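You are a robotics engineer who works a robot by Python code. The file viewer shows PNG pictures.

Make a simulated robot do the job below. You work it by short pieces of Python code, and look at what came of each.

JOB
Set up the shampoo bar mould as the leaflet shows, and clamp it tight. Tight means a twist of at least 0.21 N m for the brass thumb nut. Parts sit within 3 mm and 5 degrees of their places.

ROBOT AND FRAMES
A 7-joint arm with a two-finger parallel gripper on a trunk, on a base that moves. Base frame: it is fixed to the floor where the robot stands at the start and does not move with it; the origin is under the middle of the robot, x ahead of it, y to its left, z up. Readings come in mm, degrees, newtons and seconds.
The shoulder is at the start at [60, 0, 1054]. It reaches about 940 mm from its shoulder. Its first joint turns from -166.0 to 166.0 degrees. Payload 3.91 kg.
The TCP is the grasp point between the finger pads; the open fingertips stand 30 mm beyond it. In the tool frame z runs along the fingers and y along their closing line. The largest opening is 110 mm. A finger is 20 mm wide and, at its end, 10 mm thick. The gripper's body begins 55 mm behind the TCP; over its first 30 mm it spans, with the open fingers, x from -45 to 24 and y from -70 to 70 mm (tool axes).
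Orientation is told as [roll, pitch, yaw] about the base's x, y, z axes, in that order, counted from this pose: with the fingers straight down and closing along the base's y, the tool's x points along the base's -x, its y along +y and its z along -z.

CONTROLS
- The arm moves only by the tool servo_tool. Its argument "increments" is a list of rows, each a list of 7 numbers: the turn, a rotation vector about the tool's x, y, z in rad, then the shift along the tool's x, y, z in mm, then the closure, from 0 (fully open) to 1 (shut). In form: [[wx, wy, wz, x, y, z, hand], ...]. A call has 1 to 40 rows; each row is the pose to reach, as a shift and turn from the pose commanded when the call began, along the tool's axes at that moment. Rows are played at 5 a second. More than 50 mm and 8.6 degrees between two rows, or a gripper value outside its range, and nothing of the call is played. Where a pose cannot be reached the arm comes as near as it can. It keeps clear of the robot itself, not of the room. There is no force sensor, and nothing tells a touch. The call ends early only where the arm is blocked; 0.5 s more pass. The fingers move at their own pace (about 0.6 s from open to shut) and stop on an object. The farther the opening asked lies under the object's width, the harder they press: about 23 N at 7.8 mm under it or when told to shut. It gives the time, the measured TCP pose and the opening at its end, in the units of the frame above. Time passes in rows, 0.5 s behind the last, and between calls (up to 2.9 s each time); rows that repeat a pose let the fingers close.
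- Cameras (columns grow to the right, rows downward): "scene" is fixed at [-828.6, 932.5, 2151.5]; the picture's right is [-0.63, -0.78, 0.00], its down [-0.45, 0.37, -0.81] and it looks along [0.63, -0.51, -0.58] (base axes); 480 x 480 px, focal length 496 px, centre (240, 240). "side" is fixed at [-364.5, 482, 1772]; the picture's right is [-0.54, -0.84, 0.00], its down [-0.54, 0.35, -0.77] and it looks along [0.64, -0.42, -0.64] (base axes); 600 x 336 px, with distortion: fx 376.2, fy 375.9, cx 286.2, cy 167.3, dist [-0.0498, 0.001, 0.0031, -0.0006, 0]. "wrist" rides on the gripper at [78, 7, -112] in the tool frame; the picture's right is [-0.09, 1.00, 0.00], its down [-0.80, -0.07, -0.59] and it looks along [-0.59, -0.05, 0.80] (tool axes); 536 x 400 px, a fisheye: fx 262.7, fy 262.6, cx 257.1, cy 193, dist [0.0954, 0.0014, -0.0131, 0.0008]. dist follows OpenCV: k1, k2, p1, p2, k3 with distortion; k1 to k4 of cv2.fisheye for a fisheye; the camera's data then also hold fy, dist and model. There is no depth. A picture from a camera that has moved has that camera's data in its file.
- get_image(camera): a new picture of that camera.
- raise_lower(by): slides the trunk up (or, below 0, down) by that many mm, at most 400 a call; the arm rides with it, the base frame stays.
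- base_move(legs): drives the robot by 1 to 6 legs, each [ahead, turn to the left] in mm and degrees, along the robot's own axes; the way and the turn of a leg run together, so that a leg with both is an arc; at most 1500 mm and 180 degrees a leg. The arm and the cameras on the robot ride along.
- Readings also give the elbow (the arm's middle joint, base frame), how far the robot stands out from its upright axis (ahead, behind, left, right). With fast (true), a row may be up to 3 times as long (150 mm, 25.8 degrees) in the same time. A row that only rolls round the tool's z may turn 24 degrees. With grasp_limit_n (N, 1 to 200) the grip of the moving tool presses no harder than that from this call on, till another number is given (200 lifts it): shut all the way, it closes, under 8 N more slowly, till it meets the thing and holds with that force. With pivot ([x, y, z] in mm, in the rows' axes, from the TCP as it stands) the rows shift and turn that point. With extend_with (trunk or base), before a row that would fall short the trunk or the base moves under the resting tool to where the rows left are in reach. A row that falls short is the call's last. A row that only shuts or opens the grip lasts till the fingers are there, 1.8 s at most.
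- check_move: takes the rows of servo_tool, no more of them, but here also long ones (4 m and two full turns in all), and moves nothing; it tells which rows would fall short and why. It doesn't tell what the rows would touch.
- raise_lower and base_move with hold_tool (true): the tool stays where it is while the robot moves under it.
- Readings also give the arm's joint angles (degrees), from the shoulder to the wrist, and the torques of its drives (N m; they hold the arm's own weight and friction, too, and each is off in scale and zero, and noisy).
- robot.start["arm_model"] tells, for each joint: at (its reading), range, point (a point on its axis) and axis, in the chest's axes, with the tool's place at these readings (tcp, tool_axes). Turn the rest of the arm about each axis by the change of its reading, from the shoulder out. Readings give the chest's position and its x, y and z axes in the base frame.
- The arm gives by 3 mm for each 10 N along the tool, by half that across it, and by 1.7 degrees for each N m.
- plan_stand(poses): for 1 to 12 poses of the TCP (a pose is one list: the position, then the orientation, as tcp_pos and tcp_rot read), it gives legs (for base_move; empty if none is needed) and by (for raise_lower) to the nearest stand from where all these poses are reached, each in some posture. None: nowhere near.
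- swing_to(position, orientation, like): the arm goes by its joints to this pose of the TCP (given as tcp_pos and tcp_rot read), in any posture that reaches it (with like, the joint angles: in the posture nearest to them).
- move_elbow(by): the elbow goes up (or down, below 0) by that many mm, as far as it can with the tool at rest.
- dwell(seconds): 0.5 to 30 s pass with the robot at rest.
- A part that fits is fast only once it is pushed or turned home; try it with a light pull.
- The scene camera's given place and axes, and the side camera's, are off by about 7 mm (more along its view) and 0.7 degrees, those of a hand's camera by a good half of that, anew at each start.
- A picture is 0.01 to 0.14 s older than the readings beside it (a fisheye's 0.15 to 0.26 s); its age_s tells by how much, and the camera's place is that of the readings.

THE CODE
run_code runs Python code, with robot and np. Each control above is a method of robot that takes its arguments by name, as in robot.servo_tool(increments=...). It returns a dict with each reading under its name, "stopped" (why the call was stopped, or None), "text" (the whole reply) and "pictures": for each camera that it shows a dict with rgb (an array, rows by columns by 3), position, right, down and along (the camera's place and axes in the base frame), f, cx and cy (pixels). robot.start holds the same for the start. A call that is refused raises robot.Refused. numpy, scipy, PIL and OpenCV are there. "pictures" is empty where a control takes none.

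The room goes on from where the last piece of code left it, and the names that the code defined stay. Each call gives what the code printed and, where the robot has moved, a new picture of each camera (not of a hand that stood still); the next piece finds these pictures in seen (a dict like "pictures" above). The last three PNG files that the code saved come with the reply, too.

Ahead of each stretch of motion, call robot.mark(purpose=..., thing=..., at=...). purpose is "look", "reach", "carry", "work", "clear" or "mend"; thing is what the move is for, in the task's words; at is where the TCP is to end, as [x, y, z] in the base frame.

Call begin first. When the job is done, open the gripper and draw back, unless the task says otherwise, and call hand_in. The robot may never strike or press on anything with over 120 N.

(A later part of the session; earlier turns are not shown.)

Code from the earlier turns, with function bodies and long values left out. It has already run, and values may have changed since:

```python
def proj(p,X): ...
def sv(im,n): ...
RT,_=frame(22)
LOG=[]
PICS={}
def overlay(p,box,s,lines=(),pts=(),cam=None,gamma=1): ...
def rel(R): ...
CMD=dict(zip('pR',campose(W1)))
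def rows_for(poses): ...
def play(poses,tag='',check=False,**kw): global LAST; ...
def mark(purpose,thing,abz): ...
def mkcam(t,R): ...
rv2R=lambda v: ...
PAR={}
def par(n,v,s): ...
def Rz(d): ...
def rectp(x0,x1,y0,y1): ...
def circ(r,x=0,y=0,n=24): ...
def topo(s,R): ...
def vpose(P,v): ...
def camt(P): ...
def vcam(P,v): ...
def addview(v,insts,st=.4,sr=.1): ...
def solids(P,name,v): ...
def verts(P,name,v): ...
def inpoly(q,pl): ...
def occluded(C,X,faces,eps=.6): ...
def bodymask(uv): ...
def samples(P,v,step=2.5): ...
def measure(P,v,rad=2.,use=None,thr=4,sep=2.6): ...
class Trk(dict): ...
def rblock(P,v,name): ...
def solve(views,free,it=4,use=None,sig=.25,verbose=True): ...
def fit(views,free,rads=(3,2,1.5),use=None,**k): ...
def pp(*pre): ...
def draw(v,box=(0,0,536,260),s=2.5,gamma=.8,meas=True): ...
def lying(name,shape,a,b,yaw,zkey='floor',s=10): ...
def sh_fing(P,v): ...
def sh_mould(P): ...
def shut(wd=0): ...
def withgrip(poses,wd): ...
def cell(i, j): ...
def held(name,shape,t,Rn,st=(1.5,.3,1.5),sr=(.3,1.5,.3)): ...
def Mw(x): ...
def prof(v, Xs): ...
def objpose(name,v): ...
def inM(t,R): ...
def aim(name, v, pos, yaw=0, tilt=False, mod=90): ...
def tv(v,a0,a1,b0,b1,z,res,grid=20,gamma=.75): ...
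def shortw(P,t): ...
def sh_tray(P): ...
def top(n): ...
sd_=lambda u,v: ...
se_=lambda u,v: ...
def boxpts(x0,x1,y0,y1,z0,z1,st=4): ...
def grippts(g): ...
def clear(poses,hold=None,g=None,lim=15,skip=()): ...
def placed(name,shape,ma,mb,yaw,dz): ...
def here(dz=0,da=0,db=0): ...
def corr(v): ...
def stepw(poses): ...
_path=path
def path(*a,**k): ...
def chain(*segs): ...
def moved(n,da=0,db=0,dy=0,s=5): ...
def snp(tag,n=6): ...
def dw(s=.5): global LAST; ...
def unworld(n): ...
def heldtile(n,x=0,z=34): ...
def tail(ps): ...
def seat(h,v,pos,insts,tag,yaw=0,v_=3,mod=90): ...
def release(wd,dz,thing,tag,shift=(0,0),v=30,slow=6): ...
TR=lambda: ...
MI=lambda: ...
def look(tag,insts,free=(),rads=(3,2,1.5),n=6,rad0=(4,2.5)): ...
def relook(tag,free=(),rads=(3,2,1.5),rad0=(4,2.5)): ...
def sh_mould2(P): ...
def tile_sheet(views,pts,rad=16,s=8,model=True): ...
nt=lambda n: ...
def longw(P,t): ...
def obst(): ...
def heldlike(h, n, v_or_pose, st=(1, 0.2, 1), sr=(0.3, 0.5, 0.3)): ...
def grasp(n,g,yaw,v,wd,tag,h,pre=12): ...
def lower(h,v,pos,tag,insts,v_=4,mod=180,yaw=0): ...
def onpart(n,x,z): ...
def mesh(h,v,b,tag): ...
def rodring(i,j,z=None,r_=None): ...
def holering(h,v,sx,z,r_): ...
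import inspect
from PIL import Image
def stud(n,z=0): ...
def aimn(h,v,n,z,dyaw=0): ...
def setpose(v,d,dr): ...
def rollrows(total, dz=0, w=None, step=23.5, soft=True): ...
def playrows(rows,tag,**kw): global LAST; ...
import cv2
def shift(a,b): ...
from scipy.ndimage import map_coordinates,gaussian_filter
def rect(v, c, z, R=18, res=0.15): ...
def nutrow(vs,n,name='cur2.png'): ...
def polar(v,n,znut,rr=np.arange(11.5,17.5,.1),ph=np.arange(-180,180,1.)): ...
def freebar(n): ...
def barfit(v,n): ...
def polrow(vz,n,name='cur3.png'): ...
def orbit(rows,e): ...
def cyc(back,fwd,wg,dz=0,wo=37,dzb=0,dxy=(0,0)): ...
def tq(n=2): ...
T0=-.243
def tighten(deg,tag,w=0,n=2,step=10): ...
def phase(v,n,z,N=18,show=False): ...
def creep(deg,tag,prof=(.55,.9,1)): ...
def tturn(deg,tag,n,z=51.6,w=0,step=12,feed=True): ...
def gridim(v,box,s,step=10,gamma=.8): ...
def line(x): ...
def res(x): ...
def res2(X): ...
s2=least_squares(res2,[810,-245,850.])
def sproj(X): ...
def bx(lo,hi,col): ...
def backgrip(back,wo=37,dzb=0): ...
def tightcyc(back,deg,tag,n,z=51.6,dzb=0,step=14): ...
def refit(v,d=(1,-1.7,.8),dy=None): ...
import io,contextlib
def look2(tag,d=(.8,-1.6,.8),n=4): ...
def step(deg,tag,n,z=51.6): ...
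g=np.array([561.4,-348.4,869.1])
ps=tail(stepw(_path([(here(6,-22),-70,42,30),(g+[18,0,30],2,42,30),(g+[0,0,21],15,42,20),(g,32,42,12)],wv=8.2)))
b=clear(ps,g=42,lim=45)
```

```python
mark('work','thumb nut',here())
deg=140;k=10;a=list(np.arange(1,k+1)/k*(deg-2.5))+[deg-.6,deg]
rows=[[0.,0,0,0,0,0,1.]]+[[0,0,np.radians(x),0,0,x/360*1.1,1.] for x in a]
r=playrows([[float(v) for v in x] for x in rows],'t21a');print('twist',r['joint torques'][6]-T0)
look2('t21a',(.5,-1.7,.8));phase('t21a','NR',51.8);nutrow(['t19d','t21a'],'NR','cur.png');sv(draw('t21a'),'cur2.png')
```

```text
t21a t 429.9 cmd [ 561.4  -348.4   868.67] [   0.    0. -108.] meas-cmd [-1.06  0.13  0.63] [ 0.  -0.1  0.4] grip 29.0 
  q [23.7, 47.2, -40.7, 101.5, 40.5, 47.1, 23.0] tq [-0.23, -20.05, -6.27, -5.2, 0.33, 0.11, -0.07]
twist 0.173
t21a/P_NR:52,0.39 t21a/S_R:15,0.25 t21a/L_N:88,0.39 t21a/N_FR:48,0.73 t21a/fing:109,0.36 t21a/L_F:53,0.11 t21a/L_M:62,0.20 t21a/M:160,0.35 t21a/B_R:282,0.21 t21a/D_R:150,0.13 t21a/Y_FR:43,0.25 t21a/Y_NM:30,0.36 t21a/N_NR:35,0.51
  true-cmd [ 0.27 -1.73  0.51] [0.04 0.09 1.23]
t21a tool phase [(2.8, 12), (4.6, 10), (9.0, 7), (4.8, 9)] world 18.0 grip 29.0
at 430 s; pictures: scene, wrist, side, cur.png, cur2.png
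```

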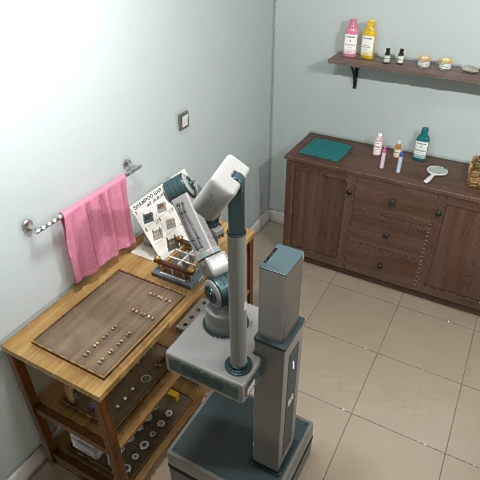

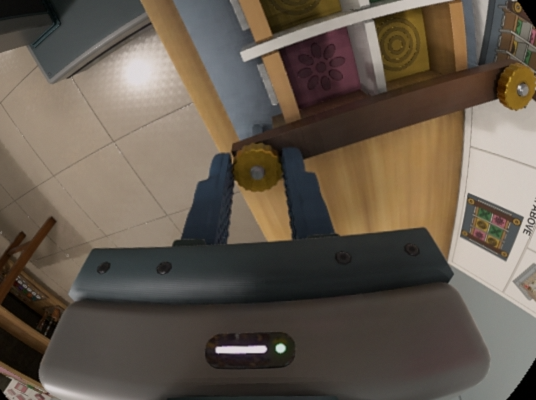

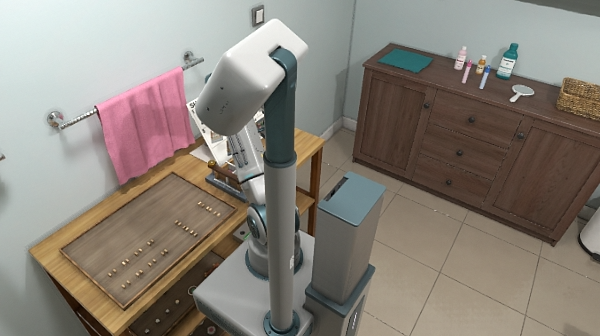

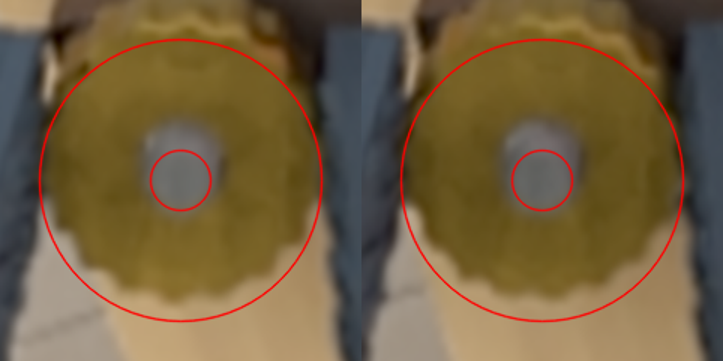

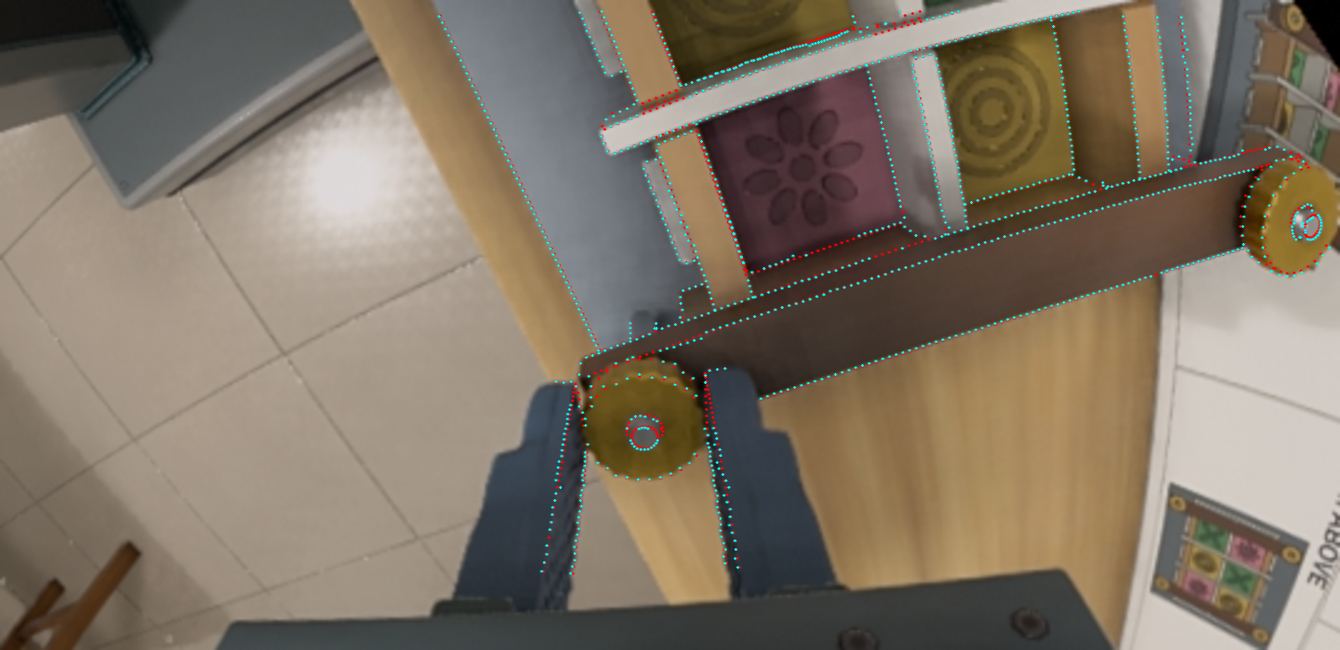

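```python
TW=[]
for k in range(3):
    TW.append(step(9,'t21b%d'%k,'NR',51.8))
print(TW)
```

```text
t21b0 t 430.8 cmd [ 561.4  -348.4   868.67] [   0.    0. -117.] meas-cmd [-0.71  0.75  0.63] [-0.3 -0.1  0.5] grip 28.4 
  q [22.5, 47.9, -42.5, 101.4, 42.1, 48.0, 30.9] tq [-1.38, -20.23, -5.62, -4.94, 0.37, 0.11, -0.11]
   twist 0.13
t21b0/P_NR:38,0.46 t21b0/S_R:13,0.26 t21b0/L_N:85,0.30 t21b0/N_FR:26,0.70 t21b0/fing:99,0.37 t21b0/L_F:29,0.12 t21b0/L_M:60,0.13 t21b0/M:146,0.19 t21b0/B_R:287,0.21 t21b0/D_R:107,0.12 t21b0/Y_FR:36,0.16 t21b0/Y_NM:23,0.42 t21b0/N_NR:34,0.41
  true-cmd [ 0.76 -0.83  0.62] [-0.1  -0.04  1.12]
t21b0 tool phase [(12.4, 8), (14.1, 10), (17.1, 9), (14.4, 9)] world 18.5 grip 28.4
t21b1 t 431.6 cmd [ 561.4  -348.4   868.67] [   0.    0. -126.] meas-cmd [-0.63  0.93  0.63] [-0.1  0.   0.4] grip 28.9 
  q [21.6, 48.7, -44.1, 101.4, 44.0, 48.9, 38.5] tq [-1.1, -19.91, -5.93, -4.56, 0.23, 0.24, 0.1]
   twist 0.34
t21b1/P_NR:57,0.42 t21b1/S_R:11,0.30 t21b1/L_N:131,0.26 t21b1/N_FR:11,0.84 t21b1/fing:96,0.27 t21b1/L_F:2,0.08 t21b1/L_M:49,0.15 t21b1/M:167,0.17 t21b1/B_R:271,0.31 t21b1/D_R:72,0.23 t21b1/Y_FR:27,0.19 t21b1/Y_NM:20,0.40 t21b1/N_NR:36,0.55
  true-cmd [ 0.83 -1.12  0.64] [-0.16  0.61  1.7 ]
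t21b1 tool phase [(19.7, 10), (2.2, 10), (3.2, 3), (1.9, 9)] world 17.6 grip 28.9
t21b2 t 432.3 cmd [ 561.4  -348.4   868.67] [   0.    0. -135.] meas-cmd [-1.38  0.15  0.43] [0.2 0.  0.4] grip 29.0 
  q [20.5, 49.3, -45.7, 101.7, 45.9, 49.3, 46.1] tq [0.69, -19.59, -7.31, -4.05, -0.03, 0.0, -0.05]
   twist 0.19
t21b2/P_NR:91,0.40 t21b2/S_R:6,0.64 t21b2/L_N:168,0.19 t21b2/fing:101,0.41 t21b2/L_M:38,0.14 t21b2/D_L:23,0.47 t21b2/B_L:18,0.31 t21b2/N_NL:3,1.36 t21b2/M:164,0.21 t21b2/B_R:193,0.19 t21b2/D_R:72,0.12 t21b2/Y_FR:15,0.27 t21b2/Y_NM:24,0.40 t21b2/N_NR:39,0.50
  true-cmd [ 1.03 -0.55  0.61] [0.56 0.16 1.8 ]
t21b2 tool phase [(11.1, 8), (11.6, 10), (16.0, 8), (12.1, 8)] world 18.9 grip 29.0
[0.133, 0.34299999999999997, 0.193]
at 432 s; pictures: scene, wrist, side
```

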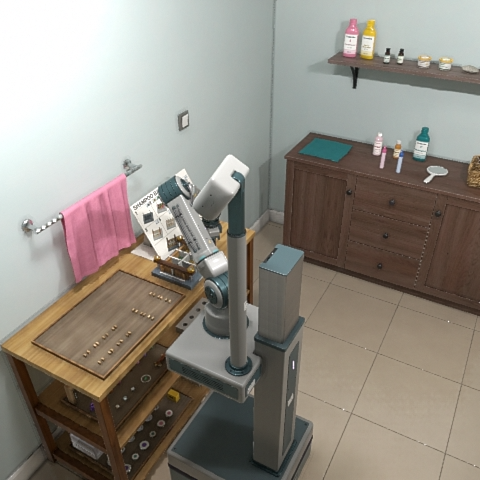

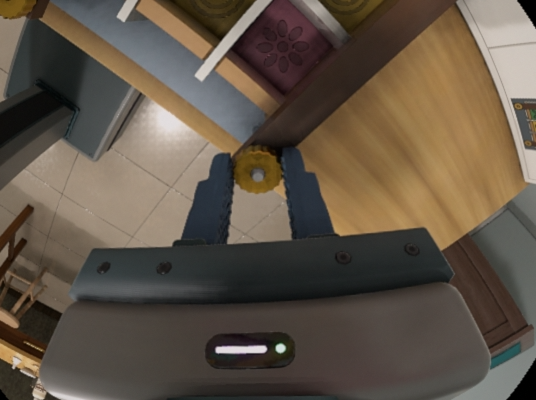

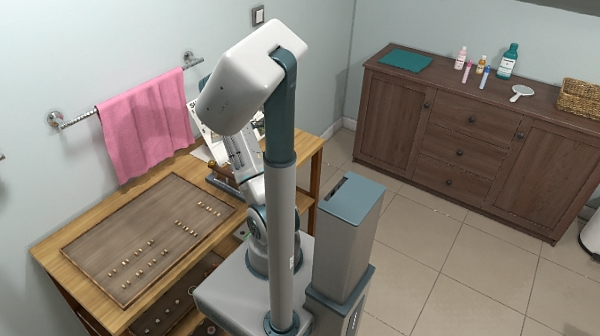

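```python
PAR['N_NR.z']=51.7
end=np.array([535,-275,1005.]);mark('clear','thumb nut',end)
ps=shut(44);old=dict(CMD);CMD['w']=44
ps+=tail(stepw(_path([(here(8),None,44,12),(here(36),-125,44,24),(end,-40,110,30)],wv=8.2)));CMD.update(old)
b=clear(ps,lim=30);print(robot.check_move(increments=rows_for(ps))['text'])
r=play(ps,'r21');dw(.5)
p=look('r21',['fing']+MI(),[])
sv(draw('r21',(60,20,480,280),3),'cur.png');sv(overlay(PICS['r21'],(60,20,480,280),3,cam=vcam(PAR,'r21'),gamma=.8),'cur2.png')
```

```text
clearance (16 rows): hand-B_R 4.6@1; hand-N_NR 6.4@1; hand-L_N 16.4@1; hand-S_R 16.6@1; hand-rod 16.6@1
every row is in reach
r21 t 436.0 cmd [ 535. -275. 1005.] [  0.   0. -40.] meas-cmd [-1.5   0.46  1.  ] [-0.  -0.3 -0. ] grip 109.9 
  q [20.4, 20.9, -35.7, 111.9, 15.5, 51.6, -24.4] tq [-1.32, -14.0, -2.86, -6.06, 0.02, 0.14, -0.16]
dwell t 436.5 meas-cmd [-1.31  0.38  0.7 ] [ 0.  -0.2 -0. ] grip 109.9 tq [-0.41, -13.81, -2.89, -6.22, 0.05, 0.1, -0.27]
  pic r21 camTCP-cmd [-0.31  0.05  0.54] [ 0.01 -0.15 -0.08]
r21/P_FL:11,0.14 r21/N_FR:3,0.51 r21/L_F:48,0.15 r21/N_NR:34,0.32 r21/P_NR:18,0.27 r21/S_R:6,0.11 r21/fing:146,0.10 r21/G_FM:12,0.17 r21/B_R:118,0.18 r21/L_N:100,0.14 r21/L_M:78,0.22 r21/N_NL:19,0.15 r21/M:303,0.19 r21/N_FL:44,0.31 r21/Y_NM:22,0.51 r21/G_NL:24,0.30 r21/D_L:40,0.13 r21/B_L:25,0.11 r21/D_R:73,0.19 r21/Y_FR:16,0.11
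  true-cmd [-0.34 -0.74  0.84] [-0.11 -0.31 -0.01]
at 437 s; pictures: scene, wrist, side, cur.png, cur2.png
```

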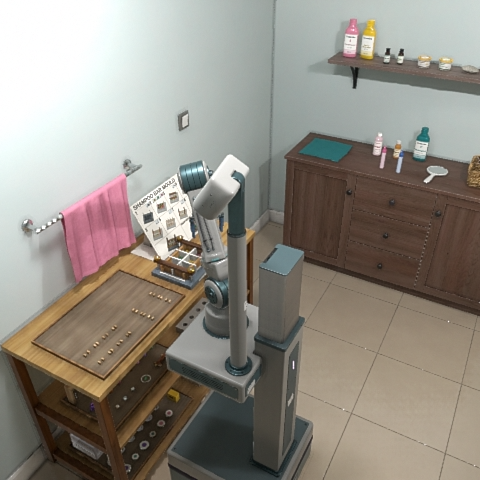

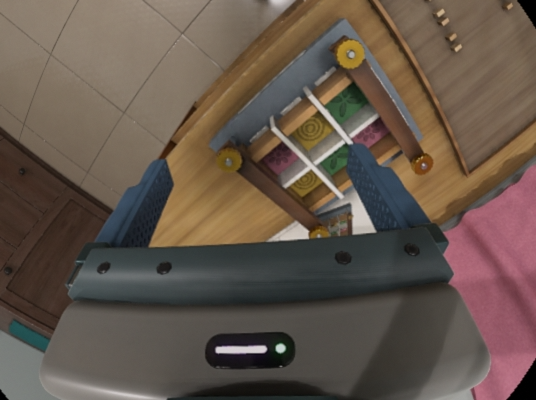

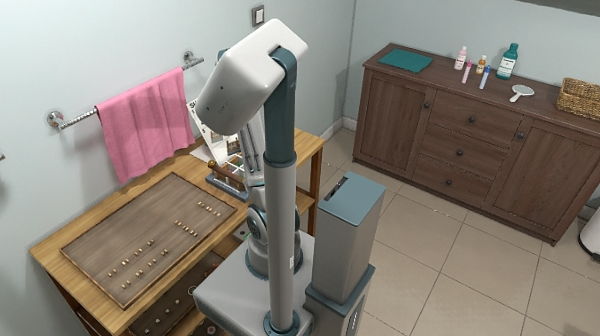

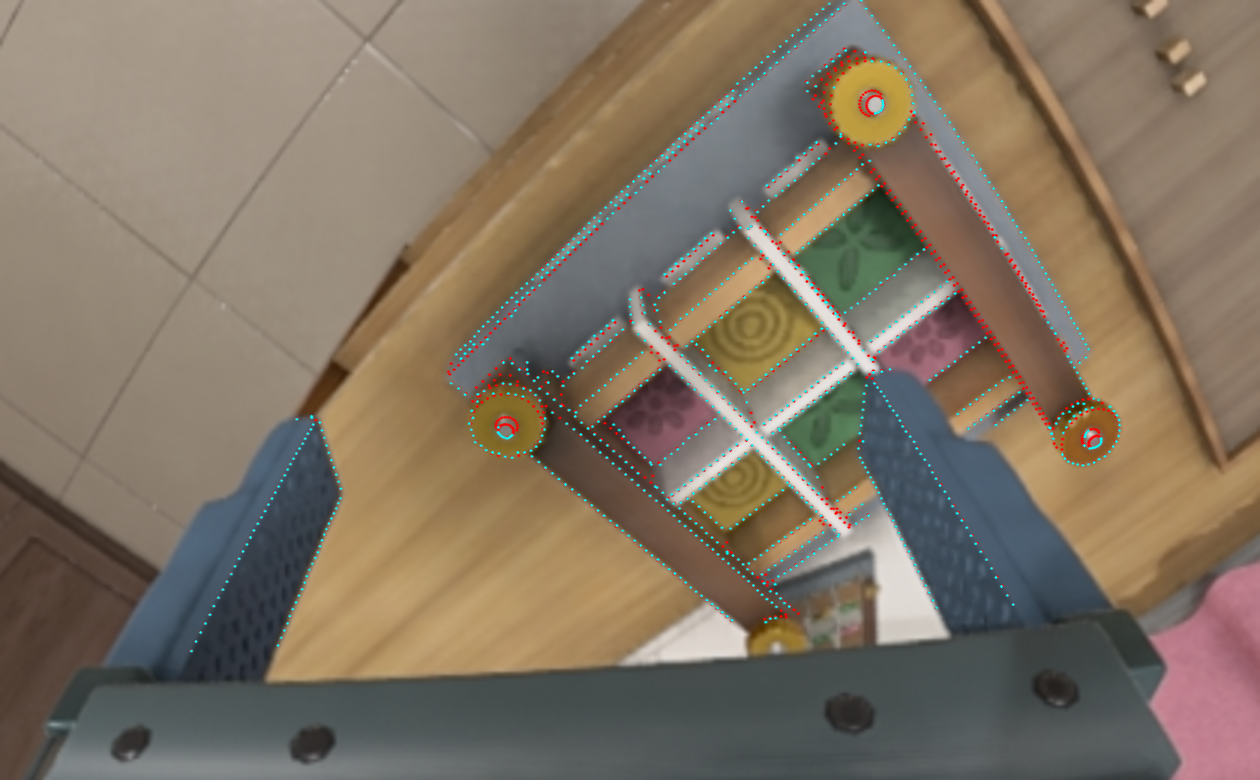

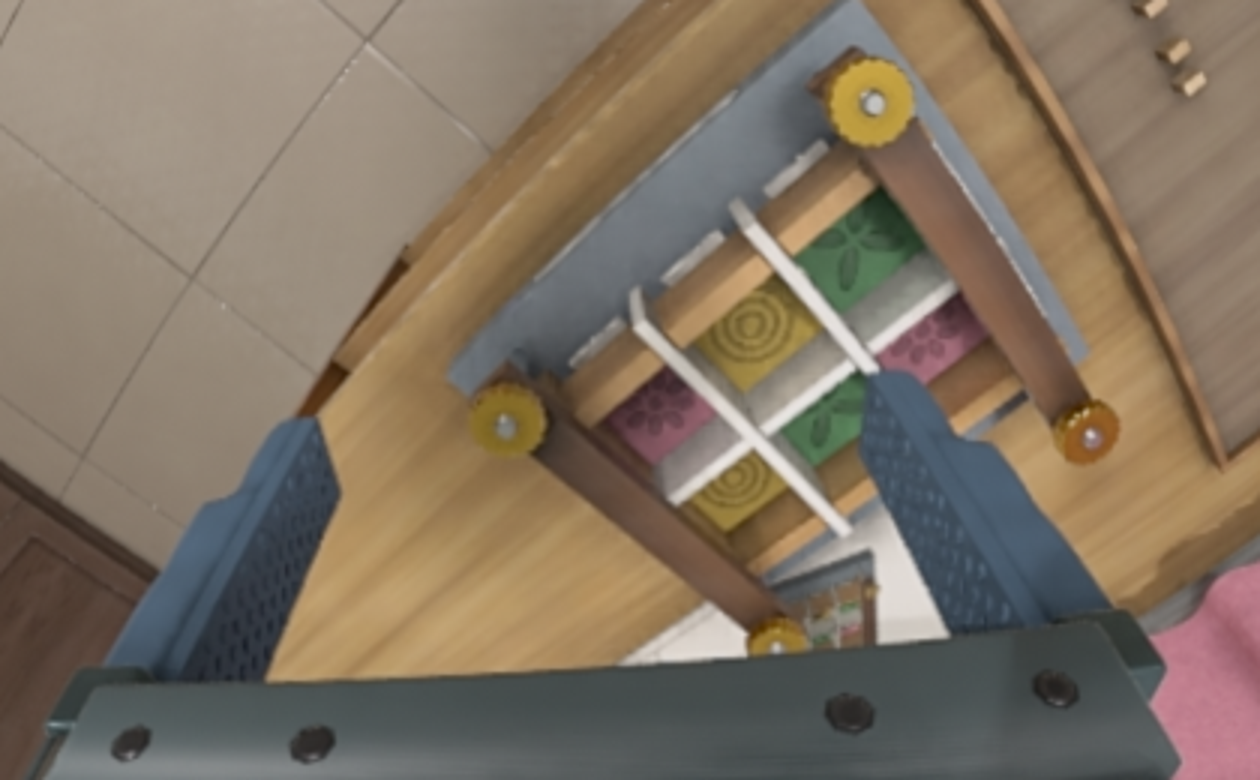

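```python
for n,z in(('NL',51.6),('NR',51.7),('FL',51.5)): phase('r21',n,z)
top=tv('r21',535,770,-395,-135,800,.4,grid=1000)
# leaflet's plan view, rectified on its plane
v='t21a';cam=vcam(PAR,v);bb=np.arange(-500,-660,-.25);ss=np.arange(150,0,-.25);Bq,Sq=np.meshgrid(bb,ss)
X=np.stack([755.4+(Bq+234)*.0175+Sq*np.sin(np.radians(29.7)),Bq,760+Sq*np.cos(np.radians(29.7))],-1)
uv=proj(cam,X.reshape(-1,3));lf=np.stack([map_coordinates(PICS[v]['im'][...,k].astype(float),[uv[:,1],uv[:,0]],order=3) for k in range(3)],-1).reshape(*Bq.shape,3).clip(0,255).astype(np.uint8)
H=max(top.shape[0],lf.shape[0]);pad=lambda a:np.vstack([a,np.zeros((H-a.shape[0],a.shape[1],3),np.uint8)])
sv(np.hstack([pad(lf),pad(top)]),'cur.png')
old=dict(PAR)
parts=[n for n in MI() if n!='M' and n[0]!='N']
fit(['r21','t21a','t20f1','t19c'],lambda k:k.startswith(('r21.','t21a.','t20f1.','t19c.')) or (k.split('.')[0] in parts and k.split('.')[1] in('a','b','yaw')),rads=(2,1.5))
for n in MI():
    if n!='M': print(n,*inM(*objpose(n,None)))
```

```text
r21 tool phase [(1.8, 6), (3.7, 3), (9.1, 4), (4.0, 3)] world 4.0 grip 109.9
r21 tool phase [(16.5, 1), (12.0, 2), (9.7, 3), (11.5, 2)] world 11.5 grip 109.9
r21 tool phase [(11.0, 3), (2.0, 2), (2.4, 3), (2.6, 1)] world 2.6 grip 109.9
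r21/P_FL:11,0.09 r21/N_FR:2,0.33 r21/L_F:47,0.18 r21/N_NR:36,0.33 r21/P_NR:18,0.39 r21/S_R:7,0.25 r21/fing:146,0.10 r21/G_FM:12,0.21 r21/B_R:118,0.14 r21/L_N:99,0.13 r21/L_M:80,0.19 r21/N_NL:21,0.36 r21/M:314,0.20 r21/N_FL:43,0.32 r21/Y_NM:22,0.42 r21/G_NL:24,0.15 r21/D_L:37,0.19 r21/B_L:47,0.27 r21/D_R:71,0.19 r21/Y_FR:16,0.06 t21a/P_NR:41,0.13 t21a/S_R:14,0.29 t21a/L_N:88,0.13 t21a/N_FR:49,0.67 t21a/fing:107,0.36 t21a/L_F:53,0.11 t21a/L_M:62,0.15 t21a/M:163,0.17 t21a/B_R:284,0.26 t21a/D_R:125,0.11 t21a/Y_FR:43,0.11 t21a/Y_NM:32,0.15 t21a/N_NR:37,0.36 t20f1/P_NR:35,0.07 t20f1/S_R:14,0.23 t20f1/L_N:89,0.08 t20f1/N_FR:39,0.55 t20f1/fing:109,0.44 t20f1/L_F:109,0.16 t20f1/L_M:91,0.08 t20f1/G_FM:40,0.17 t20f1/M:164,0.18 t20f1/B_R:253,0.20 t20f1/D_R:158,0.11 t20f1/Y_FR:44,0.16 t20f1/Y_NM:33,0.35 t20f1/N_NR:46,0.51 t19c/P_FL:14,0.10 t19c/L_F:133,0.14 t19c/P_NR:28,0.37 t19c/S_R:62,0.15 t19c/fing:101,0.38 t19c/G_FM:18,0.11 t19c/B_R:278,0.29 t19c/L_N:33,0.15 t19c/S_L:1,0.01 t19c/L_M:101,0.16 t19c/M:460,0.21 t19c/N_FL:49,0.36 t19c/Y_NM:26,0.23 t19c/G_NL:2,0.04 t19c/D_L:81,0.12 t19c/B_L:55,0.28 t19c/D_R:122,0.09 t19c/Y_FR:22,0.38 t19c/hN3:29,0.72
P_FL [28.   56.53 -2.37] [0.   0.   0.83]
G_NL [-28.45  56.26  -2.4 ] [0.   0.   0.39]
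P_NR [-28.41 -56.64  -2.47] [0.   0.   0.32]
Y_FR [ 28.35 -56.95  -2.49] [ 0.    0.   -0.07]
G_FM [28.56 -0.55 -2.28] [ 0.    0.   -0.19]
Y_NM [-28.42  -0.31  -2.78] [ 0.    0.   -0.08]
L_F [58.75  0.2   0.1 ] [ 0.    0.   -0.33]
L_N [-58.61   0.5   -0.01] [ 0.    0.   -0.08]
L_M [0.16 0.44 0.16] [ 0.    0.   -0.28]
S_R [ -0.22 -87.42  -0.13] [ 0.    0.   -0.09]
S_L [ 0.54 87.17 -0.1 ] [ 0.    0.   -0.14]
D_R [ -0.07 -28.34   0.01] [ 0.    0.   -0.01]
D_L [ 0.   28.69 -0.04] [0.   0.   0.03]
B_R [  1.38 -86.79  39.95] [ 0.    0.   -0.06]
B_L [ 1.03 87.78 39.72] [-0.37 -0.22 -0.07]
N_NL [-87.99  87.54  51.7 ] [0. 0. 0.]
N_FL [87.99 87.54 51.5 ] [0. 0. 0.]
N_NR [-87.99 -87.54  51.7 ] [0. 0. 0.]
N_FR [ 87.99 -87.54  51.6 ] [0. 0. 0.]
at 437 s; pictures: cur.png
```

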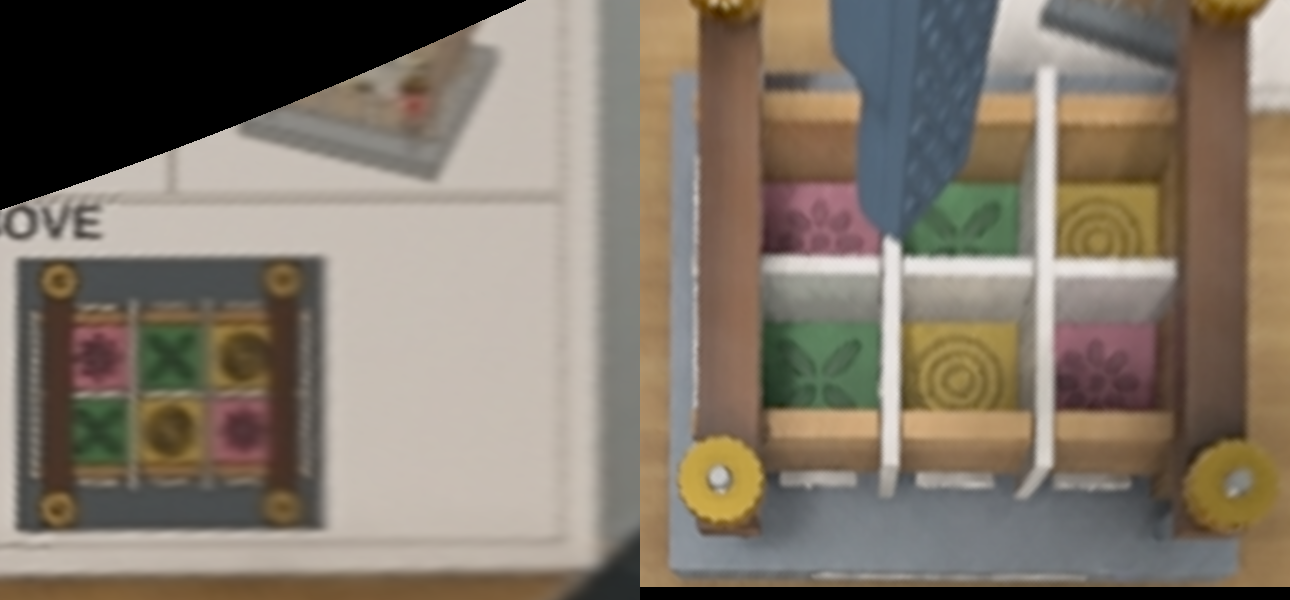

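```python
PAR.update(old)
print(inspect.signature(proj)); c=vcam(PAR,'r21');print({k:(np.round(v,2) if k in('position','right','down','along') else '') for k,v in c.items()})
def logcam(tag):
    r=[r for t,r in LOG if t==tag and r.get('pictures')][-1];p=r['pictures']['wrist']
    c=dict(vcam(PAR,'r21'))
    for k in('position','right','down','along'): c[k]=np.array(p[k],float)@RT
    return c,p['rgb'].astype(float)
def wrect(cam,im,n,z=65.7,R=21,res=.1,off=(0,0)):
    s=stud(n,z);g=np.arange(-R,R+1e-6,res);Bq,Aq=np.meshgrid(-g,-g)
    X=np.stack([s[0]+Aq+off[0],s[1]+Bq+off[1],0*Aq+s[2]],-1);uv=proj(cam,X.reshape(-1,3))
    return np.stack([map_coordinates(im[...,k],[uv[:,1],uv[:,0]],order=3,mode='nearest') for k in range(3)],-1).reshape(len(g),len(g),3)
def getv(v): return (vcam(PAR,v),PICS[v]['im'].astype(float)) if v in PICS else logcam(v)
sets={'FL':['t17j','r17','t18b2','r21'],'NL':['t18b2','r18','r21','h21'],'FR':['t20f1','r20','t21a','r21'],'NR':['t21b0','t21b2','r21','r21']}
rowsim=[]
for n,vs in sets.items():
    ims=[]
    for v in vs:
        o=wrect(*getv(v),n,res=.14);o=(255*(np.clip(o,0,255)/255)**.7).astype(np.uint8).copy();cv2.putText(o,n+' '+v,(4,14),cv2.FONT_HERSHEY_PLAIN,1,(255,0,0));ims.append(o)
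    rowsim.append(np.hstack(ims))
sv(np.vstack(rowsim),'cur.png')
```

```text
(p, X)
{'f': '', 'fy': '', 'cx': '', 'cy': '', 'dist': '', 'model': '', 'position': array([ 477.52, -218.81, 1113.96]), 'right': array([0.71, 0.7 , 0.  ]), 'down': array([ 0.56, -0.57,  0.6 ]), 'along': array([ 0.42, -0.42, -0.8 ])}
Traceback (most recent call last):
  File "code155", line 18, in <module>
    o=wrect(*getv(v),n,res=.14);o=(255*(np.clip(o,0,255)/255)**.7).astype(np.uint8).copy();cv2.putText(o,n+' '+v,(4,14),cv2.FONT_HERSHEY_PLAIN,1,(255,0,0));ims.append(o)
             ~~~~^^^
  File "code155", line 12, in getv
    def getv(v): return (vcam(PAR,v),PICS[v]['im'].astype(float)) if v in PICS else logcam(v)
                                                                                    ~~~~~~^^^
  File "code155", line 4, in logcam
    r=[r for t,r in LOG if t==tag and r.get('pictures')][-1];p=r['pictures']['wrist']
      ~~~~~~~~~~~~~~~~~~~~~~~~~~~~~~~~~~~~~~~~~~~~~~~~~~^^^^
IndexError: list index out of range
at 437 s; pictures: none, as the robot has not moved
```

```python
print([(t,r.get('t'),list(r.get('pictures',{}).keys())) for t,r in LOG[-70:]])
```

```text
[('t16h', 264.6, []), ('dwell', 265.1, []), ('r16', 266.6, []), ('h17', 269.8, []), ('g17', 271.7, []), ('c17', 274.9, []), ('s17', 276.3, []), ('t17a', 280.1, []), ('dwell', 280.6, []), ('t17b', 288.6, []), ('t17c', 297.0, []), ('dwell', 297.5, []), ('t17d', 305.3, []), ('dwell', 305.8, []), ('t17e', 306.9, []), ('dwell', 307.4, []), ('t17f', 312.3, []), ('dwell', 312.8, []), ('t17g', 314.5, []), ('dwell', 315.0, []), ('t17h0', 315.8, []), ('t17h1', 316.5, []), ('t17h2', 317.3, []), ('t17h3', 318.0, []), ('t17h4', 318.7, []), ('t17h5', 319.4, []), ('t17i', 320.0, []), ('dwell', 320.5, []), ('t17j', 321.4, []), ('dwell',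 321.9, []), ('r17', 323.3, []), ('h18', 326.6, []), ('t18a', 328.8, []), ('t18b0', 329.6, []), ('t18b1', 330.3, []), ('t18b2', 331.3, []), ('r18', 332.7, []), ('h19', 335.9, []), ('g19', 337.5, []), ('c19', 341.7, []), ('s19', 343.2, []), ('t19a', 347.0, []), ('dwell', 347.5, []), ('t19b', 355.9, []), ('t19c', 364.2, []), ('dwell', 364.7, []), ('t19d', 371.7, []), ('dwell', 372.2, []), ('r19', 373.6, []), ('h20', 377.4, []), ('g20', 379.1, []), ('c20', 383.2, []), ('s20', 384.7, []), ('t20a', 388.3, []), ('dwell', 388.8, []), ('t20b', 396.8, []), ('t20c', 404.8, []), ('t20d', 412.9, []), ('dwell', 413.4, []), ('t20e', 419.8, []), ('t20f0', 420.8, []), ('t20f1', 421.6, []), ('r20', 423.1, []), ('h21', 426.9, []), ('t21a', 429.9, []), ('t21b0', 430.8, []), ('t21b1', 431.6, []), ('t21b2', 432.3, []), ('r21', 436.0, []), ('dwell', 436.5, [])]
at 437 s; pictures: none, as the robot has not moved
```

```python
sets={'FL':['t17j','t18a','t18b2','r21'],'NL':['t18b1','t18b2','t21b2','r21'],'FR':['t20f0','t20f1','t21a','t21b0'],'NR':['t21a','t21b0','t21b2','r21']}
rowsim=[]
for n,vs in sets.items():
    ims=[]
    for v in vs:
        o=wrect(*getv(v),n,res=.14);o=(255*(np.clip(o,0,255)/255)**.7).astype(np.uint8).copy();cv2.putText(o,n+' '+v,(4,14),cv2.FONT_HERSHEY_PLAIN,1,(255,0,0));ims.append(o)
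    rowsim.append(np.hstack(ims))
sv(np.vstack(rowsim),'cur.png')
```

```text
at 437 s; pictures: cur.png
```

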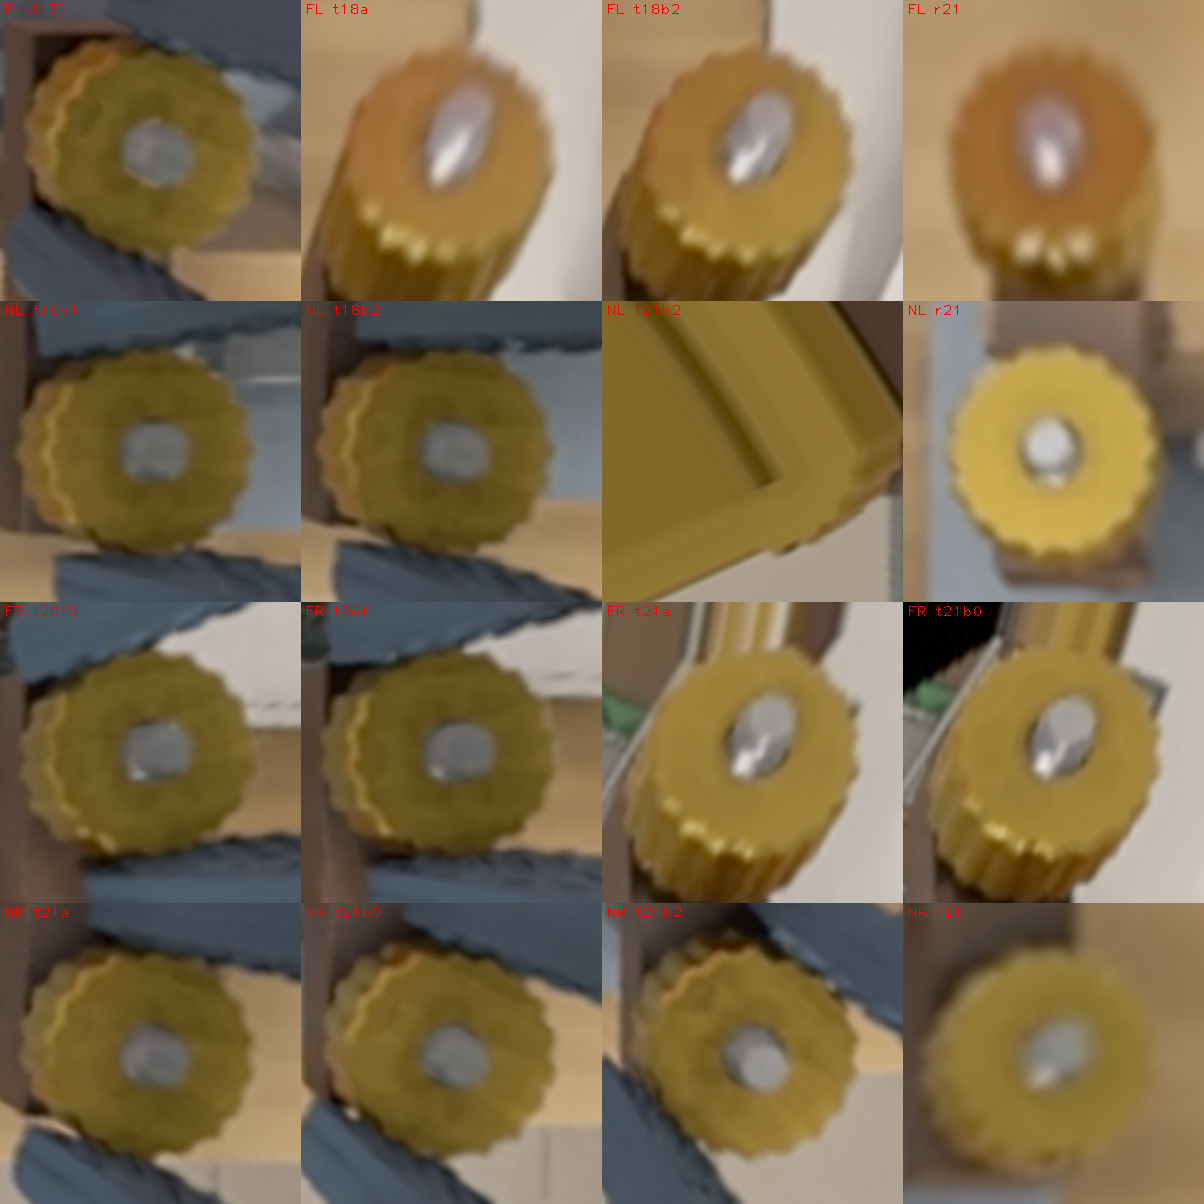

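```python
p=look('r21',['fing']+MI(),[],n=12)
def wpol(v,n,z=65.7,rr=np.arange(11.5,17.5,.08),ph=np.arange(-180,180,.5),off=(0,0)):
    cam,im=getv(v);s=stud(n,z)+[off[0],off[1],0];P_,R2=np.meshgrid(np.radians(ph),rr)
    X=np.stack([s[0]+R2*np.cos(P_),s[1]+R2*np.sin(P_),0*R2+s[2]],-1);uv=proj(cam,X.reshape(-1,3))
    return np.stack([map_coordinates(im[...,k],[uv[:,1],uv[:,0]],order=3,mode='nearest') for k in range(3)],-1).reshape(len(rr),len(ph),3)
L=[('NL','t18b1'),('NL','t18b2'),('NL','r21'),('NR','t21b0'),('NR','t21b2'),('NR','r21'),('FL','t17j'),('FL','t18b2'),('FL','r21'),('FR','t20f1'),('FR','t21b0')]
rowsim=[]
for n,v in L:
    o=(255*(np.clip(wpol(v,n),0,255)/255)**.7).astype(np.uint8);o=np.array(Image.fromarray(o).resize((1440,90),Image.BICUBIC));cv2.putText(o,n+' '+v,(4,14),cv2.FONT_HERSHEY_PLAIN,1,(255,0,0))
    for k in range(0,1440,80): o[::5,k]=(255,0,0)
    rowsim+=[o,np.zeros((3,1440,3),np.uint8)]
sv(np.vstack(rowsim),'cur.png')
```

```text
pic r21 camTCP-cmd [-0.31  0.05  0.54] [ 0.01 -0.15 -0.08]
r21/P_FL:11,0.15 r21/N_FR:3,0.51 r21/L_F:48,0.16 r21/N_NR:34,0.33 r21/P_NR:17,0.21 r21/S_R:6,0.16 r21/fing:146,0.10 r21/G_FM:12,0.17 r21/B_R:118,0.19 r21/L_N:100,0.12 r21/L_M:78,0.22 r21/N_NL:19,0.15 r21/M:302,0.19 r21/N_FL:44,0.29 r21/Y_NM:22,0.53 r21/G_NL:24,0.26 r21/D_L:40,0.12 r21/B_L:25,0.14 r21/D_R:73,0.19 r21/Y_FR:16,0.10
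  true-cmd [-0.36 -0.74  0.83] [-0.1  -0.32 -0.01]
at 437 s; pictures: cur.png
```

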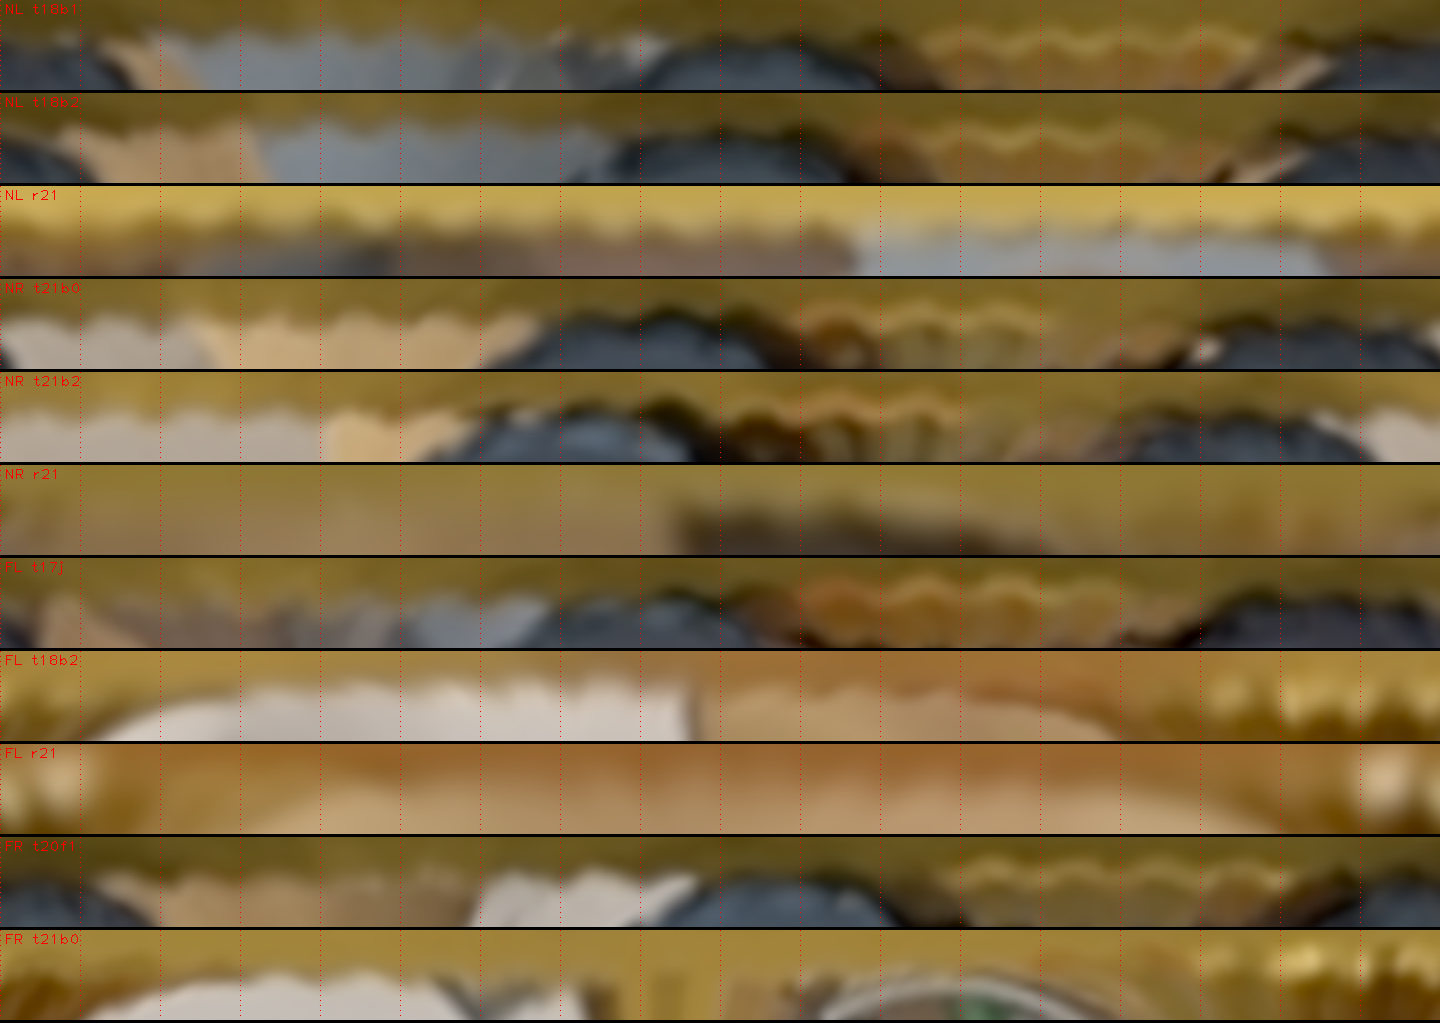

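Request:
hand_in()

```text
Handed in.
```

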